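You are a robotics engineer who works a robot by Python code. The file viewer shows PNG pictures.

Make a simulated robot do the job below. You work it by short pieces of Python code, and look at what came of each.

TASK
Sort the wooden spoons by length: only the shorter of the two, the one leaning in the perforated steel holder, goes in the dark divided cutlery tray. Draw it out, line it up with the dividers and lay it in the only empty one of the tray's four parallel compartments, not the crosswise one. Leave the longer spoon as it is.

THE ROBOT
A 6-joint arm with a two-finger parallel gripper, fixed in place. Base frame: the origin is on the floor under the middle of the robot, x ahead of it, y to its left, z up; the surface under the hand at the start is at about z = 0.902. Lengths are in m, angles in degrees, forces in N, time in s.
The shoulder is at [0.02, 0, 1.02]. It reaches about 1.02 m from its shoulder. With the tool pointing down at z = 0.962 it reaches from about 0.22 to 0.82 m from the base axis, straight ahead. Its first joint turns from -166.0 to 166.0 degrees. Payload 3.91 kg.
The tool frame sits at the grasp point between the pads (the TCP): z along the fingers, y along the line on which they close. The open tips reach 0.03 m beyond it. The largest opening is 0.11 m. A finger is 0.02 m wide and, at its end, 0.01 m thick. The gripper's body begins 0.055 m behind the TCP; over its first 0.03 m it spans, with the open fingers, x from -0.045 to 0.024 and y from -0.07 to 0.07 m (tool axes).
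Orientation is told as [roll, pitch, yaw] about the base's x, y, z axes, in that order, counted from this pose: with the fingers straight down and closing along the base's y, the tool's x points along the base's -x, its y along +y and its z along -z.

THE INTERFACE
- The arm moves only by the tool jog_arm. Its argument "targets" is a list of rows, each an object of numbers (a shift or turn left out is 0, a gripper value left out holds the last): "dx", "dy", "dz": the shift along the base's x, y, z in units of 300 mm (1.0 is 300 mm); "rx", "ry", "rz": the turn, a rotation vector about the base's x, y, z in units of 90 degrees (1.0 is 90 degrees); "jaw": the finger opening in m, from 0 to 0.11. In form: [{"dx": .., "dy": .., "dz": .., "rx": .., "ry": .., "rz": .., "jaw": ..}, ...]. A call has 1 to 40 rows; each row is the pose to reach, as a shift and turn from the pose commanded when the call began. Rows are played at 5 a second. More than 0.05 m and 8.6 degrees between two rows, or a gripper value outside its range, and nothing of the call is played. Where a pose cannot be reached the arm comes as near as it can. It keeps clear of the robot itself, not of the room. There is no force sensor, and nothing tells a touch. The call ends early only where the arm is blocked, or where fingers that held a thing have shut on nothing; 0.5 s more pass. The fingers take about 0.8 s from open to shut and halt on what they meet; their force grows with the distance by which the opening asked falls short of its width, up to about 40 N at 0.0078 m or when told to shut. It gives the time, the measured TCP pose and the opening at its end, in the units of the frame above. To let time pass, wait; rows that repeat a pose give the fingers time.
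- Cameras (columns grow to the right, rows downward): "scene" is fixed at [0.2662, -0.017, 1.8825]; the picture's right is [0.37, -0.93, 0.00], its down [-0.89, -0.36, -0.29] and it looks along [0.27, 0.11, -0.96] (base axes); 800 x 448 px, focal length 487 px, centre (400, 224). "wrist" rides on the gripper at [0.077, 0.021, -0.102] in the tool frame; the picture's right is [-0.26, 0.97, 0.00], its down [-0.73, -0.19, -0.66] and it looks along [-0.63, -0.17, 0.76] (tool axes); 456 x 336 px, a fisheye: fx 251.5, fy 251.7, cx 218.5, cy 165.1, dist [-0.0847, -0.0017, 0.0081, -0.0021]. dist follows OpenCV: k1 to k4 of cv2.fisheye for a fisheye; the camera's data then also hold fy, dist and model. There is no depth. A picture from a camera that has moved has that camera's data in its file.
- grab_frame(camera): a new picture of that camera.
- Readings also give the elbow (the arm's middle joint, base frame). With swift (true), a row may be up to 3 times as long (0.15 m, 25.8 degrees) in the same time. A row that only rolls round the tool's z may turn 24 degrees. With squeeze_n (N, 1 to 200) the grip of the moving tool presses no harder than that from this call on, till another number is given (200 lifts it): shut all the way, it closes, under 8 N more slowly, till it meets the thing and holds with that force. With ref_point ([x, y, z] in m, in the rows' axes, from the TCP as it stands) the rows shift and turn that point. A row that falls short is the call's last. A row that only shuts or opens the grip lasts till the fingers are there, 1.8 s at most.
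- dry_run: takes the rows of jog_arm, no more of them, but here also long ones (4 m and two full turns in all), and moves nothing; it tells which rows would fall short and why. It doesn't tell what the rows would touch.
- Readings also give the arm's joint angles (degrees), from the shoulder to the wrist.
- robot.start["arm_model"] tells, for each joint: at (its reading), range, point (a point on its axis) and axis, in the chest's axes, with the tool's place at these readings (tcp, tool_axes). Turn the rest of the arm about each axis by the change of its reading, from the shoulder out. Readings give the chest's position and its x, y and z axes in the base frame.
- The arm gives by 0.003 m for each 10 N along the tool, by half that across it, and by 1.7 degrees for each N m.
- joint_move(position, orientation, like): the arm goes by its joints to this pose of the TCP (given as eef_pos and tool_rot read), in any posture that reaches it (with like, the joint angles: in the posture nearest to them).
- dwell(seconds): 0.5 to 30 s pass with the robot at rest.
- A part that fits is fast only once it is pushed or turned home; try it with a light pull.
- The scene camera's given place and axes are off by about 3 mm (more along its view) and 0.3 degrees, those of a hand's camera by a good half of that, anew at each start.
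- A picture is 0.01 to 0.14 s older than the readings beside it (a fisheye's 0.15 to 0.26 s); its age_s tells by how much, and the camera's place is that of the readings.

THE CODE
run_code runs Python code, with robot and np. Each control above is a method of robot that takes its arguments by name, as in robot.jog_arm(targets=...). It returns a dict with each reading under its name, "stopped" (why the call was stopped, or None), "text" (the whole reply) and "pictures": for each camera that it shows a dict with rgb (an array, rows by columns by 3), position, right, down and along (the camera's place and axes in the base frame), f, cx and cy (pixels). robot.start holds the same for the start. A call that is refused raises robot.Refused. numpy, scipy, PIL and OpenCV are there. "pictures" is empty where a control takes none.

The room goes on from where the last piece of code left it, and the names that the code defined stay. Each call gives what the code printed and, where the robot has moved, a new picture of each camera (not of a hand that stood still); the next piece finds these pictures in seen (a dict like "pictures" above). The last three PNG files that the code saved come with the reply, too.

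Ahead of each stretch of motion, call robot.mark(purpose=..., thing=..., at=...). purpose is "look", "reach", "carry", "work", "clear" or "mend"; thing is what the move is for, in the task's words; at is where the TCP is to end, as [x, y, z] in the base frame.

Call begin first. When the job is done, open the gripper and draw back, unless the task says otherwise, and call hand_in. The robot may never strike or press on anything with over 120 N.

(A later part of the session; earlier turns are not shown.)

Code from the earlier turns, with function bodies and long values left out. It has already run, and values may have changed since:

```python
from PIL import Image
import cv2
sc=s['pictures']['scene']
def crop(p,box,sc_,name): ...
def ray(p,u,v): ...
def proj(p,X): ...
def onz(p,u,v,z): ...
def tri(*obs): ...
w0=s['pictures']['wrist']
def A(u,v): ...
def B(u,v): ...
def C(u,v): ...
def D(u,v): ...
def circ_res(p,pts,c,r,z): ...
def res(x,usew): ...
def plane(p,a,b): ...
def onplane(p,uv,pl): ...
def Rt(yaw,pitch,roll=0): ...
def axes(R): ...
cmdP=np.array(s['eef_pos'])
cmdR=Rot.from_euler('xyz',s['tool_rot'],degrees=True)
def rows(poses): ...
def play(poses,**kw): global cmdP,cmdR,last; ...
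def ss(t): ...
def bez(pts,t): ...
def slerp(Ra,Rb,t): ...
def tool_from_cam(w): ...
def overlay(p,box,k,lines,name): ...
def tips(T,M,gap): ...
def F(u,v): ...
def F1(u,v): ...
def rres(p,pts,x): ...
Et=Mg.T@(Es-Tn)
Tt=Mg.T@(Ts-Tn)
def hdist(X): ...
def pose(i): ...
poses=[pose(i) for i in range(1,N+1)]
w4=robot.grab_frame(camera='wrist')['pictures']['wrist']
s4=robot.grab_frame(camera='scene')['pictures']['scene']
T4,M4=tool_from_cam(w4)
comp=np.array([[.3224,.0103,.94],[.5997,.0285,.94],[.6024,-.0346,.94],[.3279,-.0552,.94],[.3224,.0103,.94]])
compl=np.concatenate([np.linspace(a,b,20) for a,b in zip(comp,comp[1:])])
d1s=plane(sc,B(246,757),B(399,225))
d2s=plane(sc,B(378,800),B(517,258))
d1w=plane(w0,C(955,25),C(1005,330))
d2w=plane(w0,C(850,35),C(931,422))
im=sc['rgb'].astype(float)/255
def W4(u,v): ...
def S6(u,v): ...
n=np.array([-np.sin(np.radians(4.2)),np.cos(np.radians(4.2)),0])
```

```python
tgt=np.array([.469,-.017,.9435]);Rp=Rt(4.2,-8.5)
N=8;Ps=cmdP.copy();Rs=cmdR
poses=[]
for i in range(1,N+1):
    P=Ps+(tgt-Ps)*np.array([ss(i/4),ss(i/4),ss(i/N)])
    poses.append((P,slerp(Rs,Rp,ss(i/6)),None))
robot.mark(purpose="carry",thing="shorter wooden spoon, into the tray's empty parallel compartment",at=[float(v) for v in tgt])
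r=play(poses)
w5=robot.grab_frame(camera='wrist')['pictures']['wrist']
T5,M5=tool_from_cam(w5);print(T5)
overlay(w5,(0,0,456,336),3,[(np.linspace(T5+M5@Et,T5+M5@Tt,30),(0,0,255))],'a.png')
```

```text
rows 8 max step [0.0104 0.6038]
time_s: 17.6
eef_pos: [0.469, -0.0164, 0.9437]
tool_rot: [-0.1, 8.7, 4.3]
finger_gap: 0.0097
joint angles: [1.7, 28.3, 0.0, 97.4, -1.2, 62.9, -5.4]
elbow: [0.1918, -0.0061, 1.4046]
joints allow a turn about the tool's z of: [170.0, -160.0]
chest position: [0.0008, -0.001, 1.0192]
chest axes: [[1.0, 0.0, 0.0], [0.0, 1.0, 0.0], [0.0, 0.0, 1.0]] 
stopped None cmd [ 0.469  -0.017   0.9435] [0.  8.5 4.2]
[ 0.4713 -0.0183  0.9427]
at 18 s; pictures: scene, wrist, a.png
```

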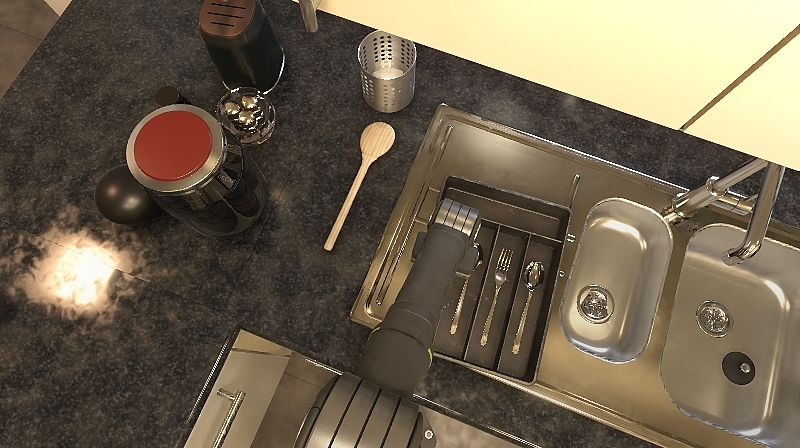

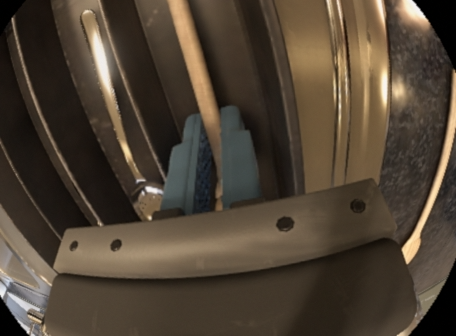

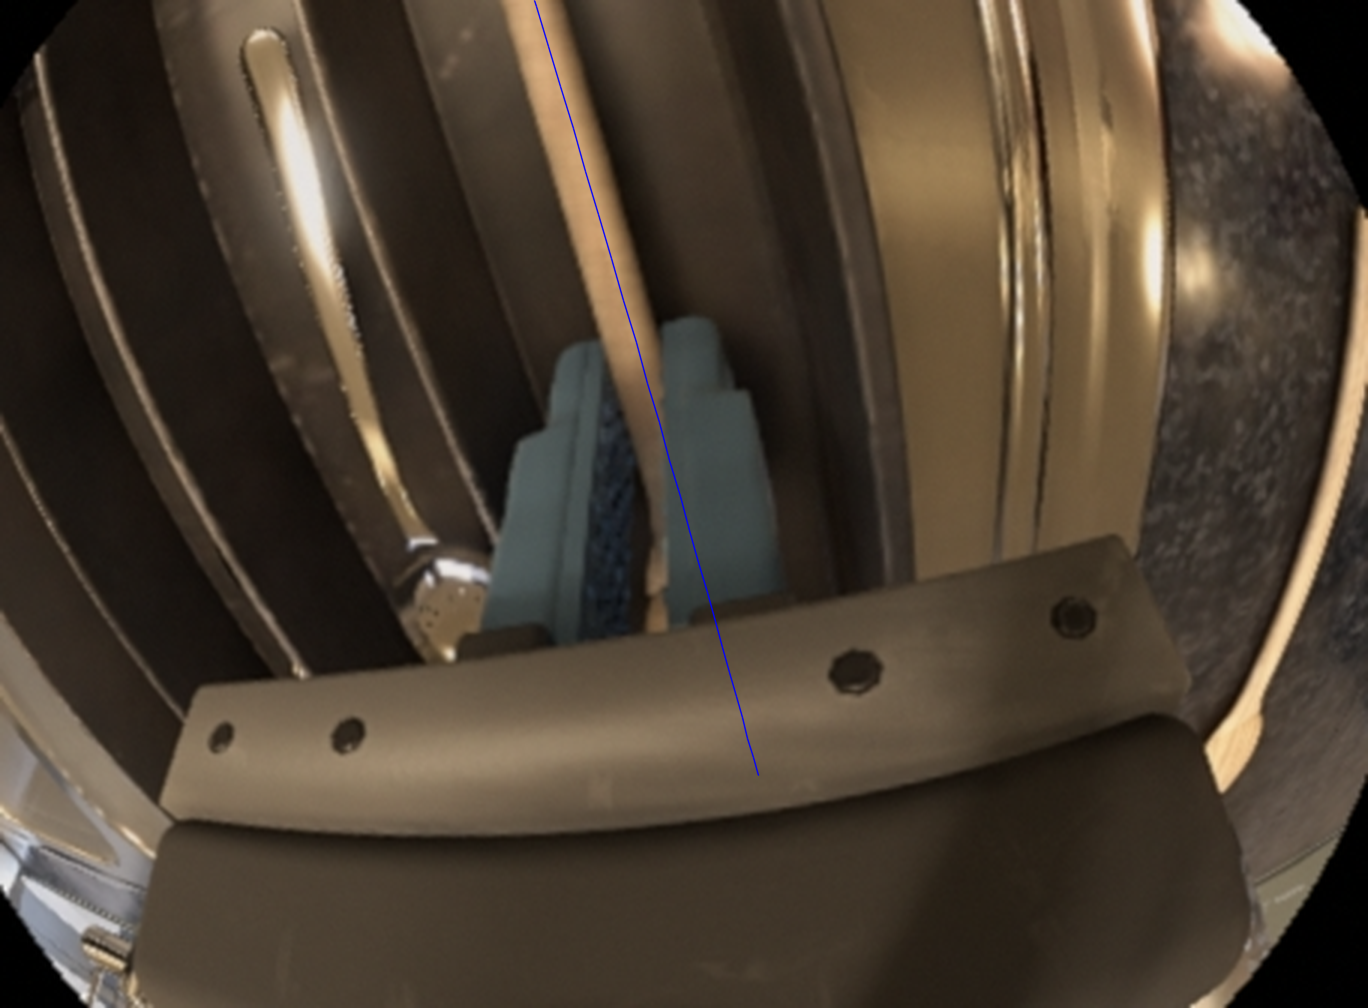

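```python
end=np.array([.43,-.15,1.12]);Ps=cmdP.copy();Rs=cmdR
N=12
poses=[(Ps,Rs,0.021)]
for i in range(1,N+1):
    t=ss(i/N);P=bez([Ps,Ps+[0,0,.09],Ps+[0,0,.14],Ps+[-.005,-.02,.17],end],t)
    poses.append((P,Rs,0.021 if P[2]<1.04 else 0.08))
robot.mark(purpose="clear",thing="shorter wooden spoon in the cutlery tray",at=[float(v) for v in end])
r=play(poses)
w6=robot.grab_frame(camera='wrist')['pictures']['wrist'];s6=robot.grab_frame(camera='scene')['pictures']['scene']
crop(w6,(0,0,456,336),3,'a.png');crop(s6,(370,160,600,400),4,'b.png')
d=np.abs(cv2.GaussianBlur(s6['rgb'],(3,3),0).astype(int)-cv2.GaussianBlur(sc['rgb'],(3,3),0)).max(2)
Image.fromarray(np.clip(d*4,0,255).astype(np.uint8)).save('c.png')
```

```text
rows 13 max step [0.0291 0.    ]
time_s: 21.1
eef_pos: [0.4267, -0.1497, 1.1194]
tool_rot: [0.0, 8.6, 4.3]
finger_gap: 0.0807
joint angles: [18.5, 14.7, 0.0, 87.2, -3.4, 86.1, -22.4]
elbow: [0.0922, -0.0245, 1.4346]
joints allow a turn about the tool's z of: [190.0, -150.0]
chest position: [0.0008, -0.001, 1.0192]
chest axes: [[1.0, 0.0, 0.0], [0.0, 1.0, 0.0], [0.0, 0.0, 1.0]] 
stopped None cmd [ 0.43 -0.15  1.12] [0.  8.5 4.2]
at 21 s; pictures: scene, wrist, a.png, b.png, c.png
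```

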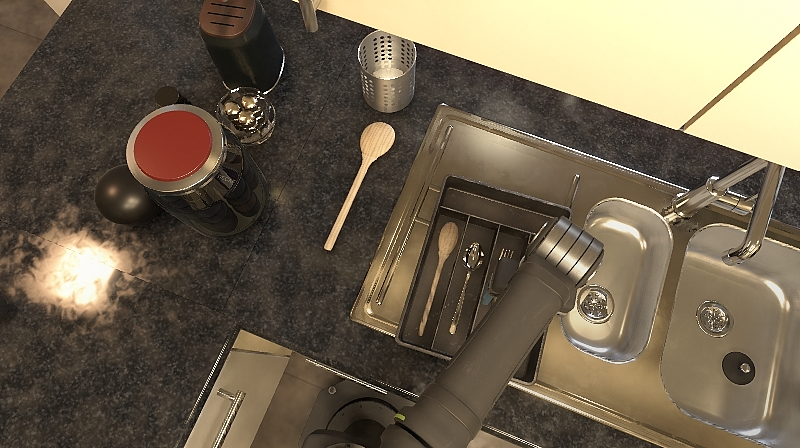

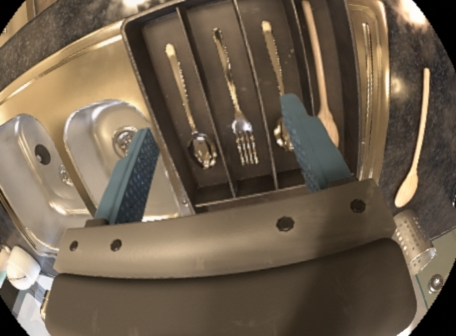

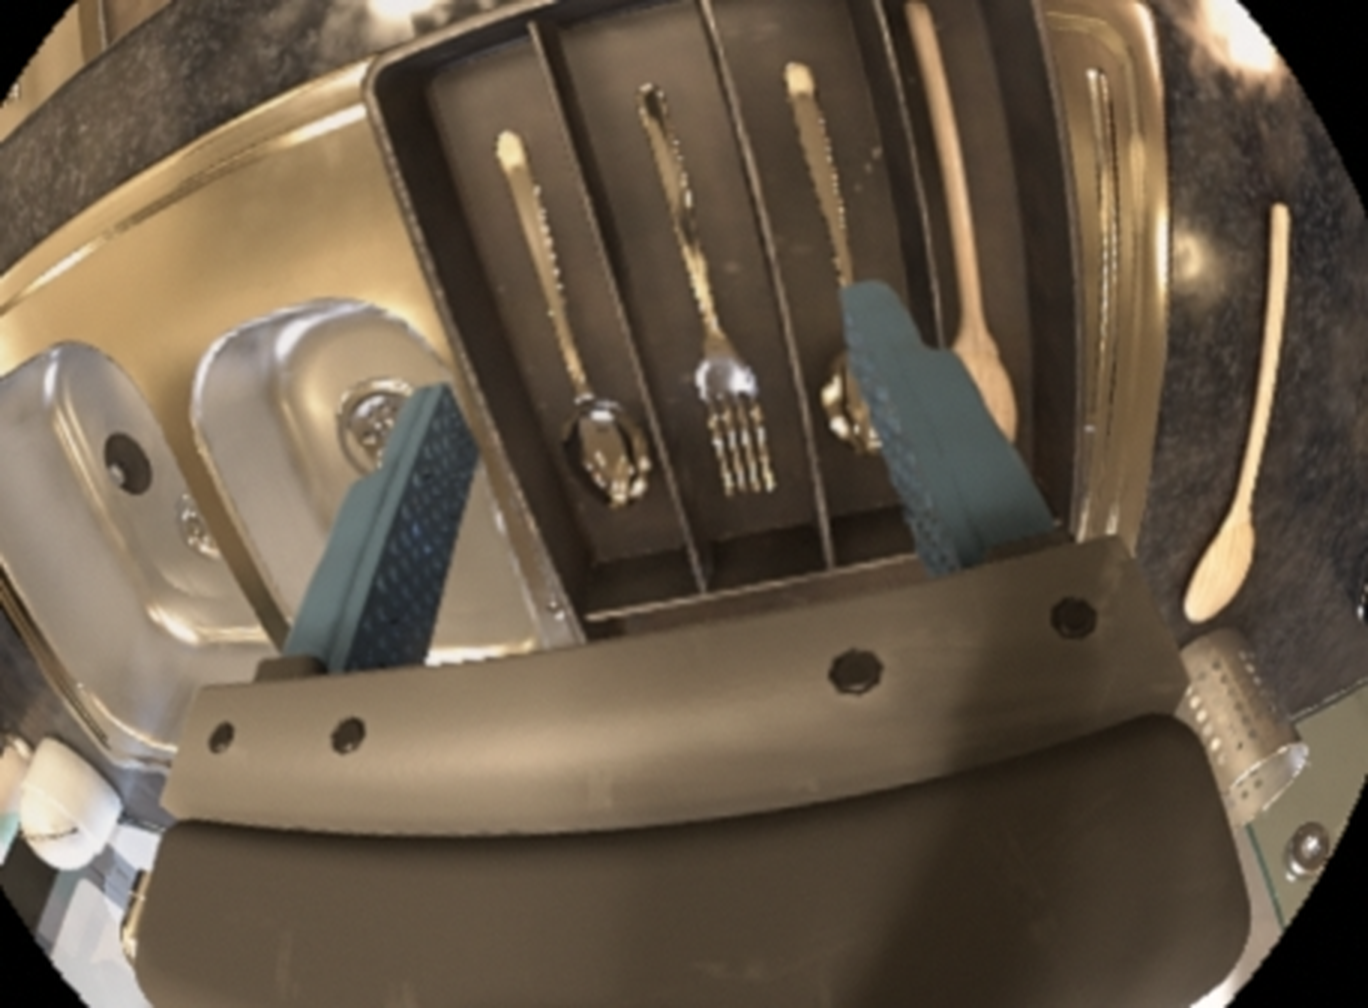

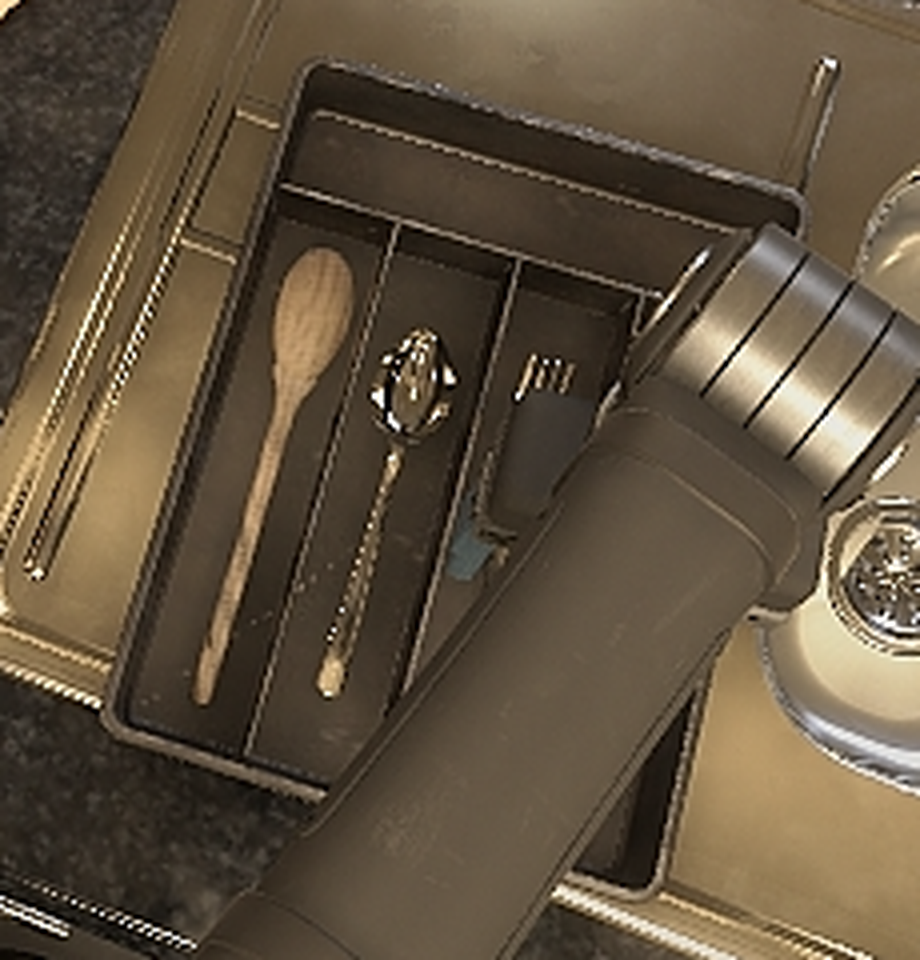

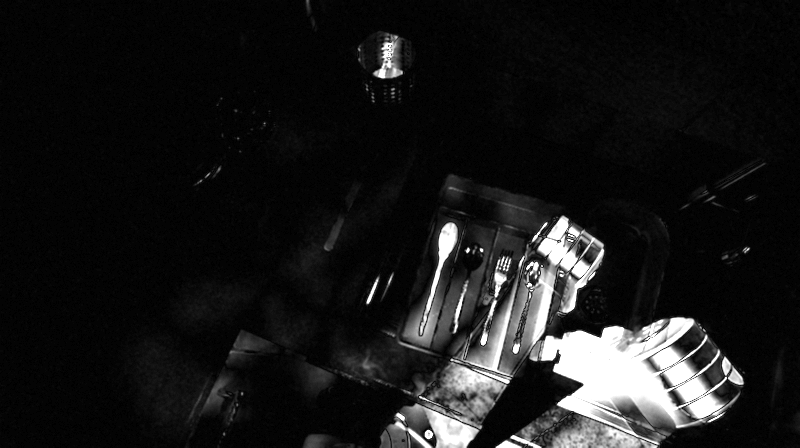

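```python
box=(350,22,425,120)
a=Image.fromarray(sc['rgb']).crop(box).resize((675,882),Image.LANCZOS);b=Image.fromarray(s6['rgb']).crop(box).resize((675,882),Image.LANCZOS)
Image.fromarray(np.hstack([a,b])).save('a.png')
e=onz(s6,*B(202,705),.915);t=onz(s6,*B(327,248),.918);print(e,t,np.linalg.norm(t-e),np.degrees(np.arctan2(*(t-e)[[1,0]])))
print(tri((s6,*B(202,705)),(w6,*C(916,3))),tri((s6,*B(330,697)),(w6,*C(795,63))))
```

```text
[ 0.3445 -0.0277  0.915 ] [ 0.5845 -0.0045  0.918 ] 0.2411654520335276 5.537888535792015
(array([ 0.3411, -0.0291,  0.9211]), [0.0032172568732176726, 0.0032172568732177155]) (array([ 0.3675, -0.0856,  0.9189]), [0.003619058769692425, 0.0036190587696925043])
at 21 s; pictures: a.png
```

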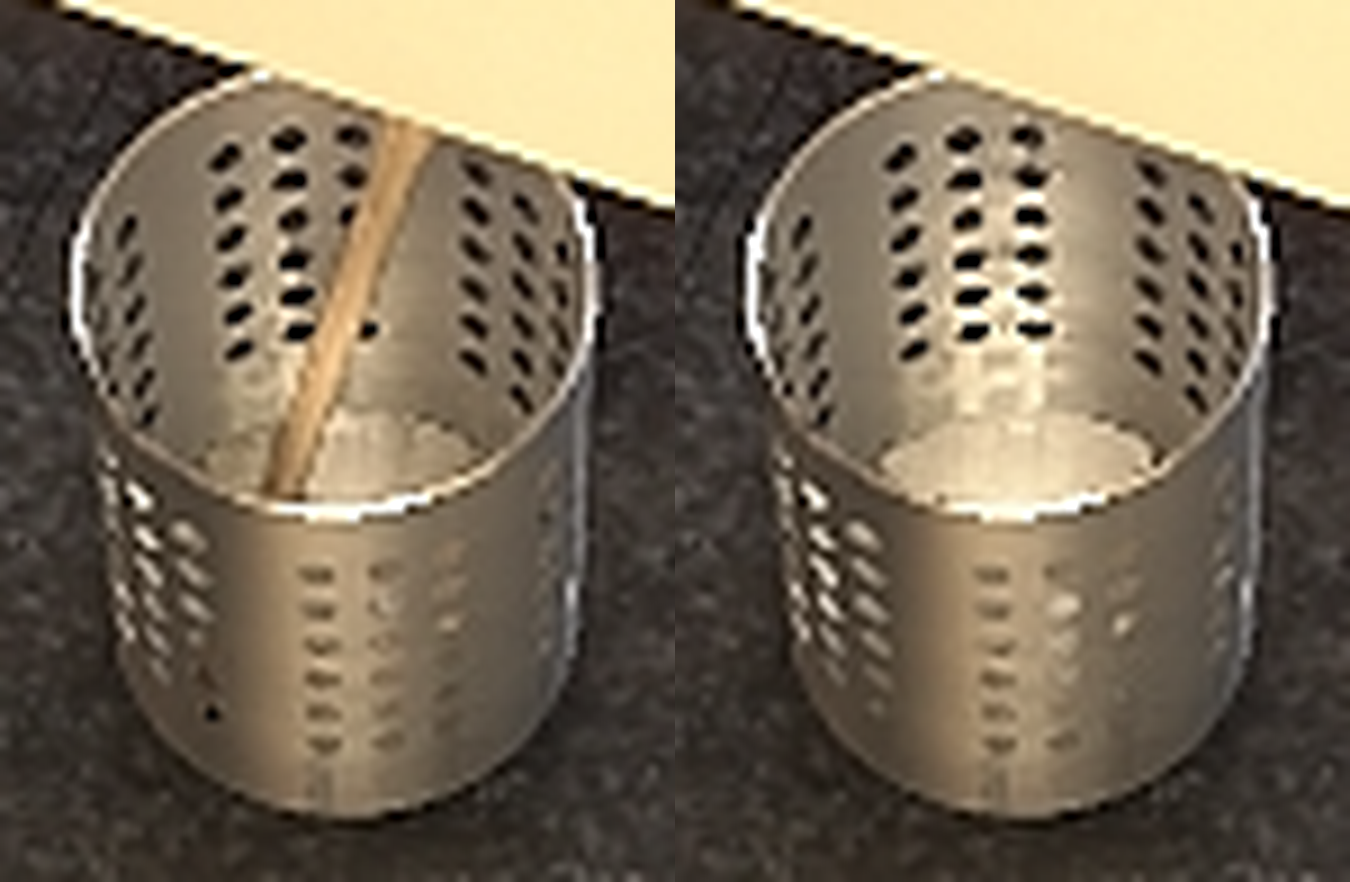

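Request:
hand_in()

```text
Handed in.
```

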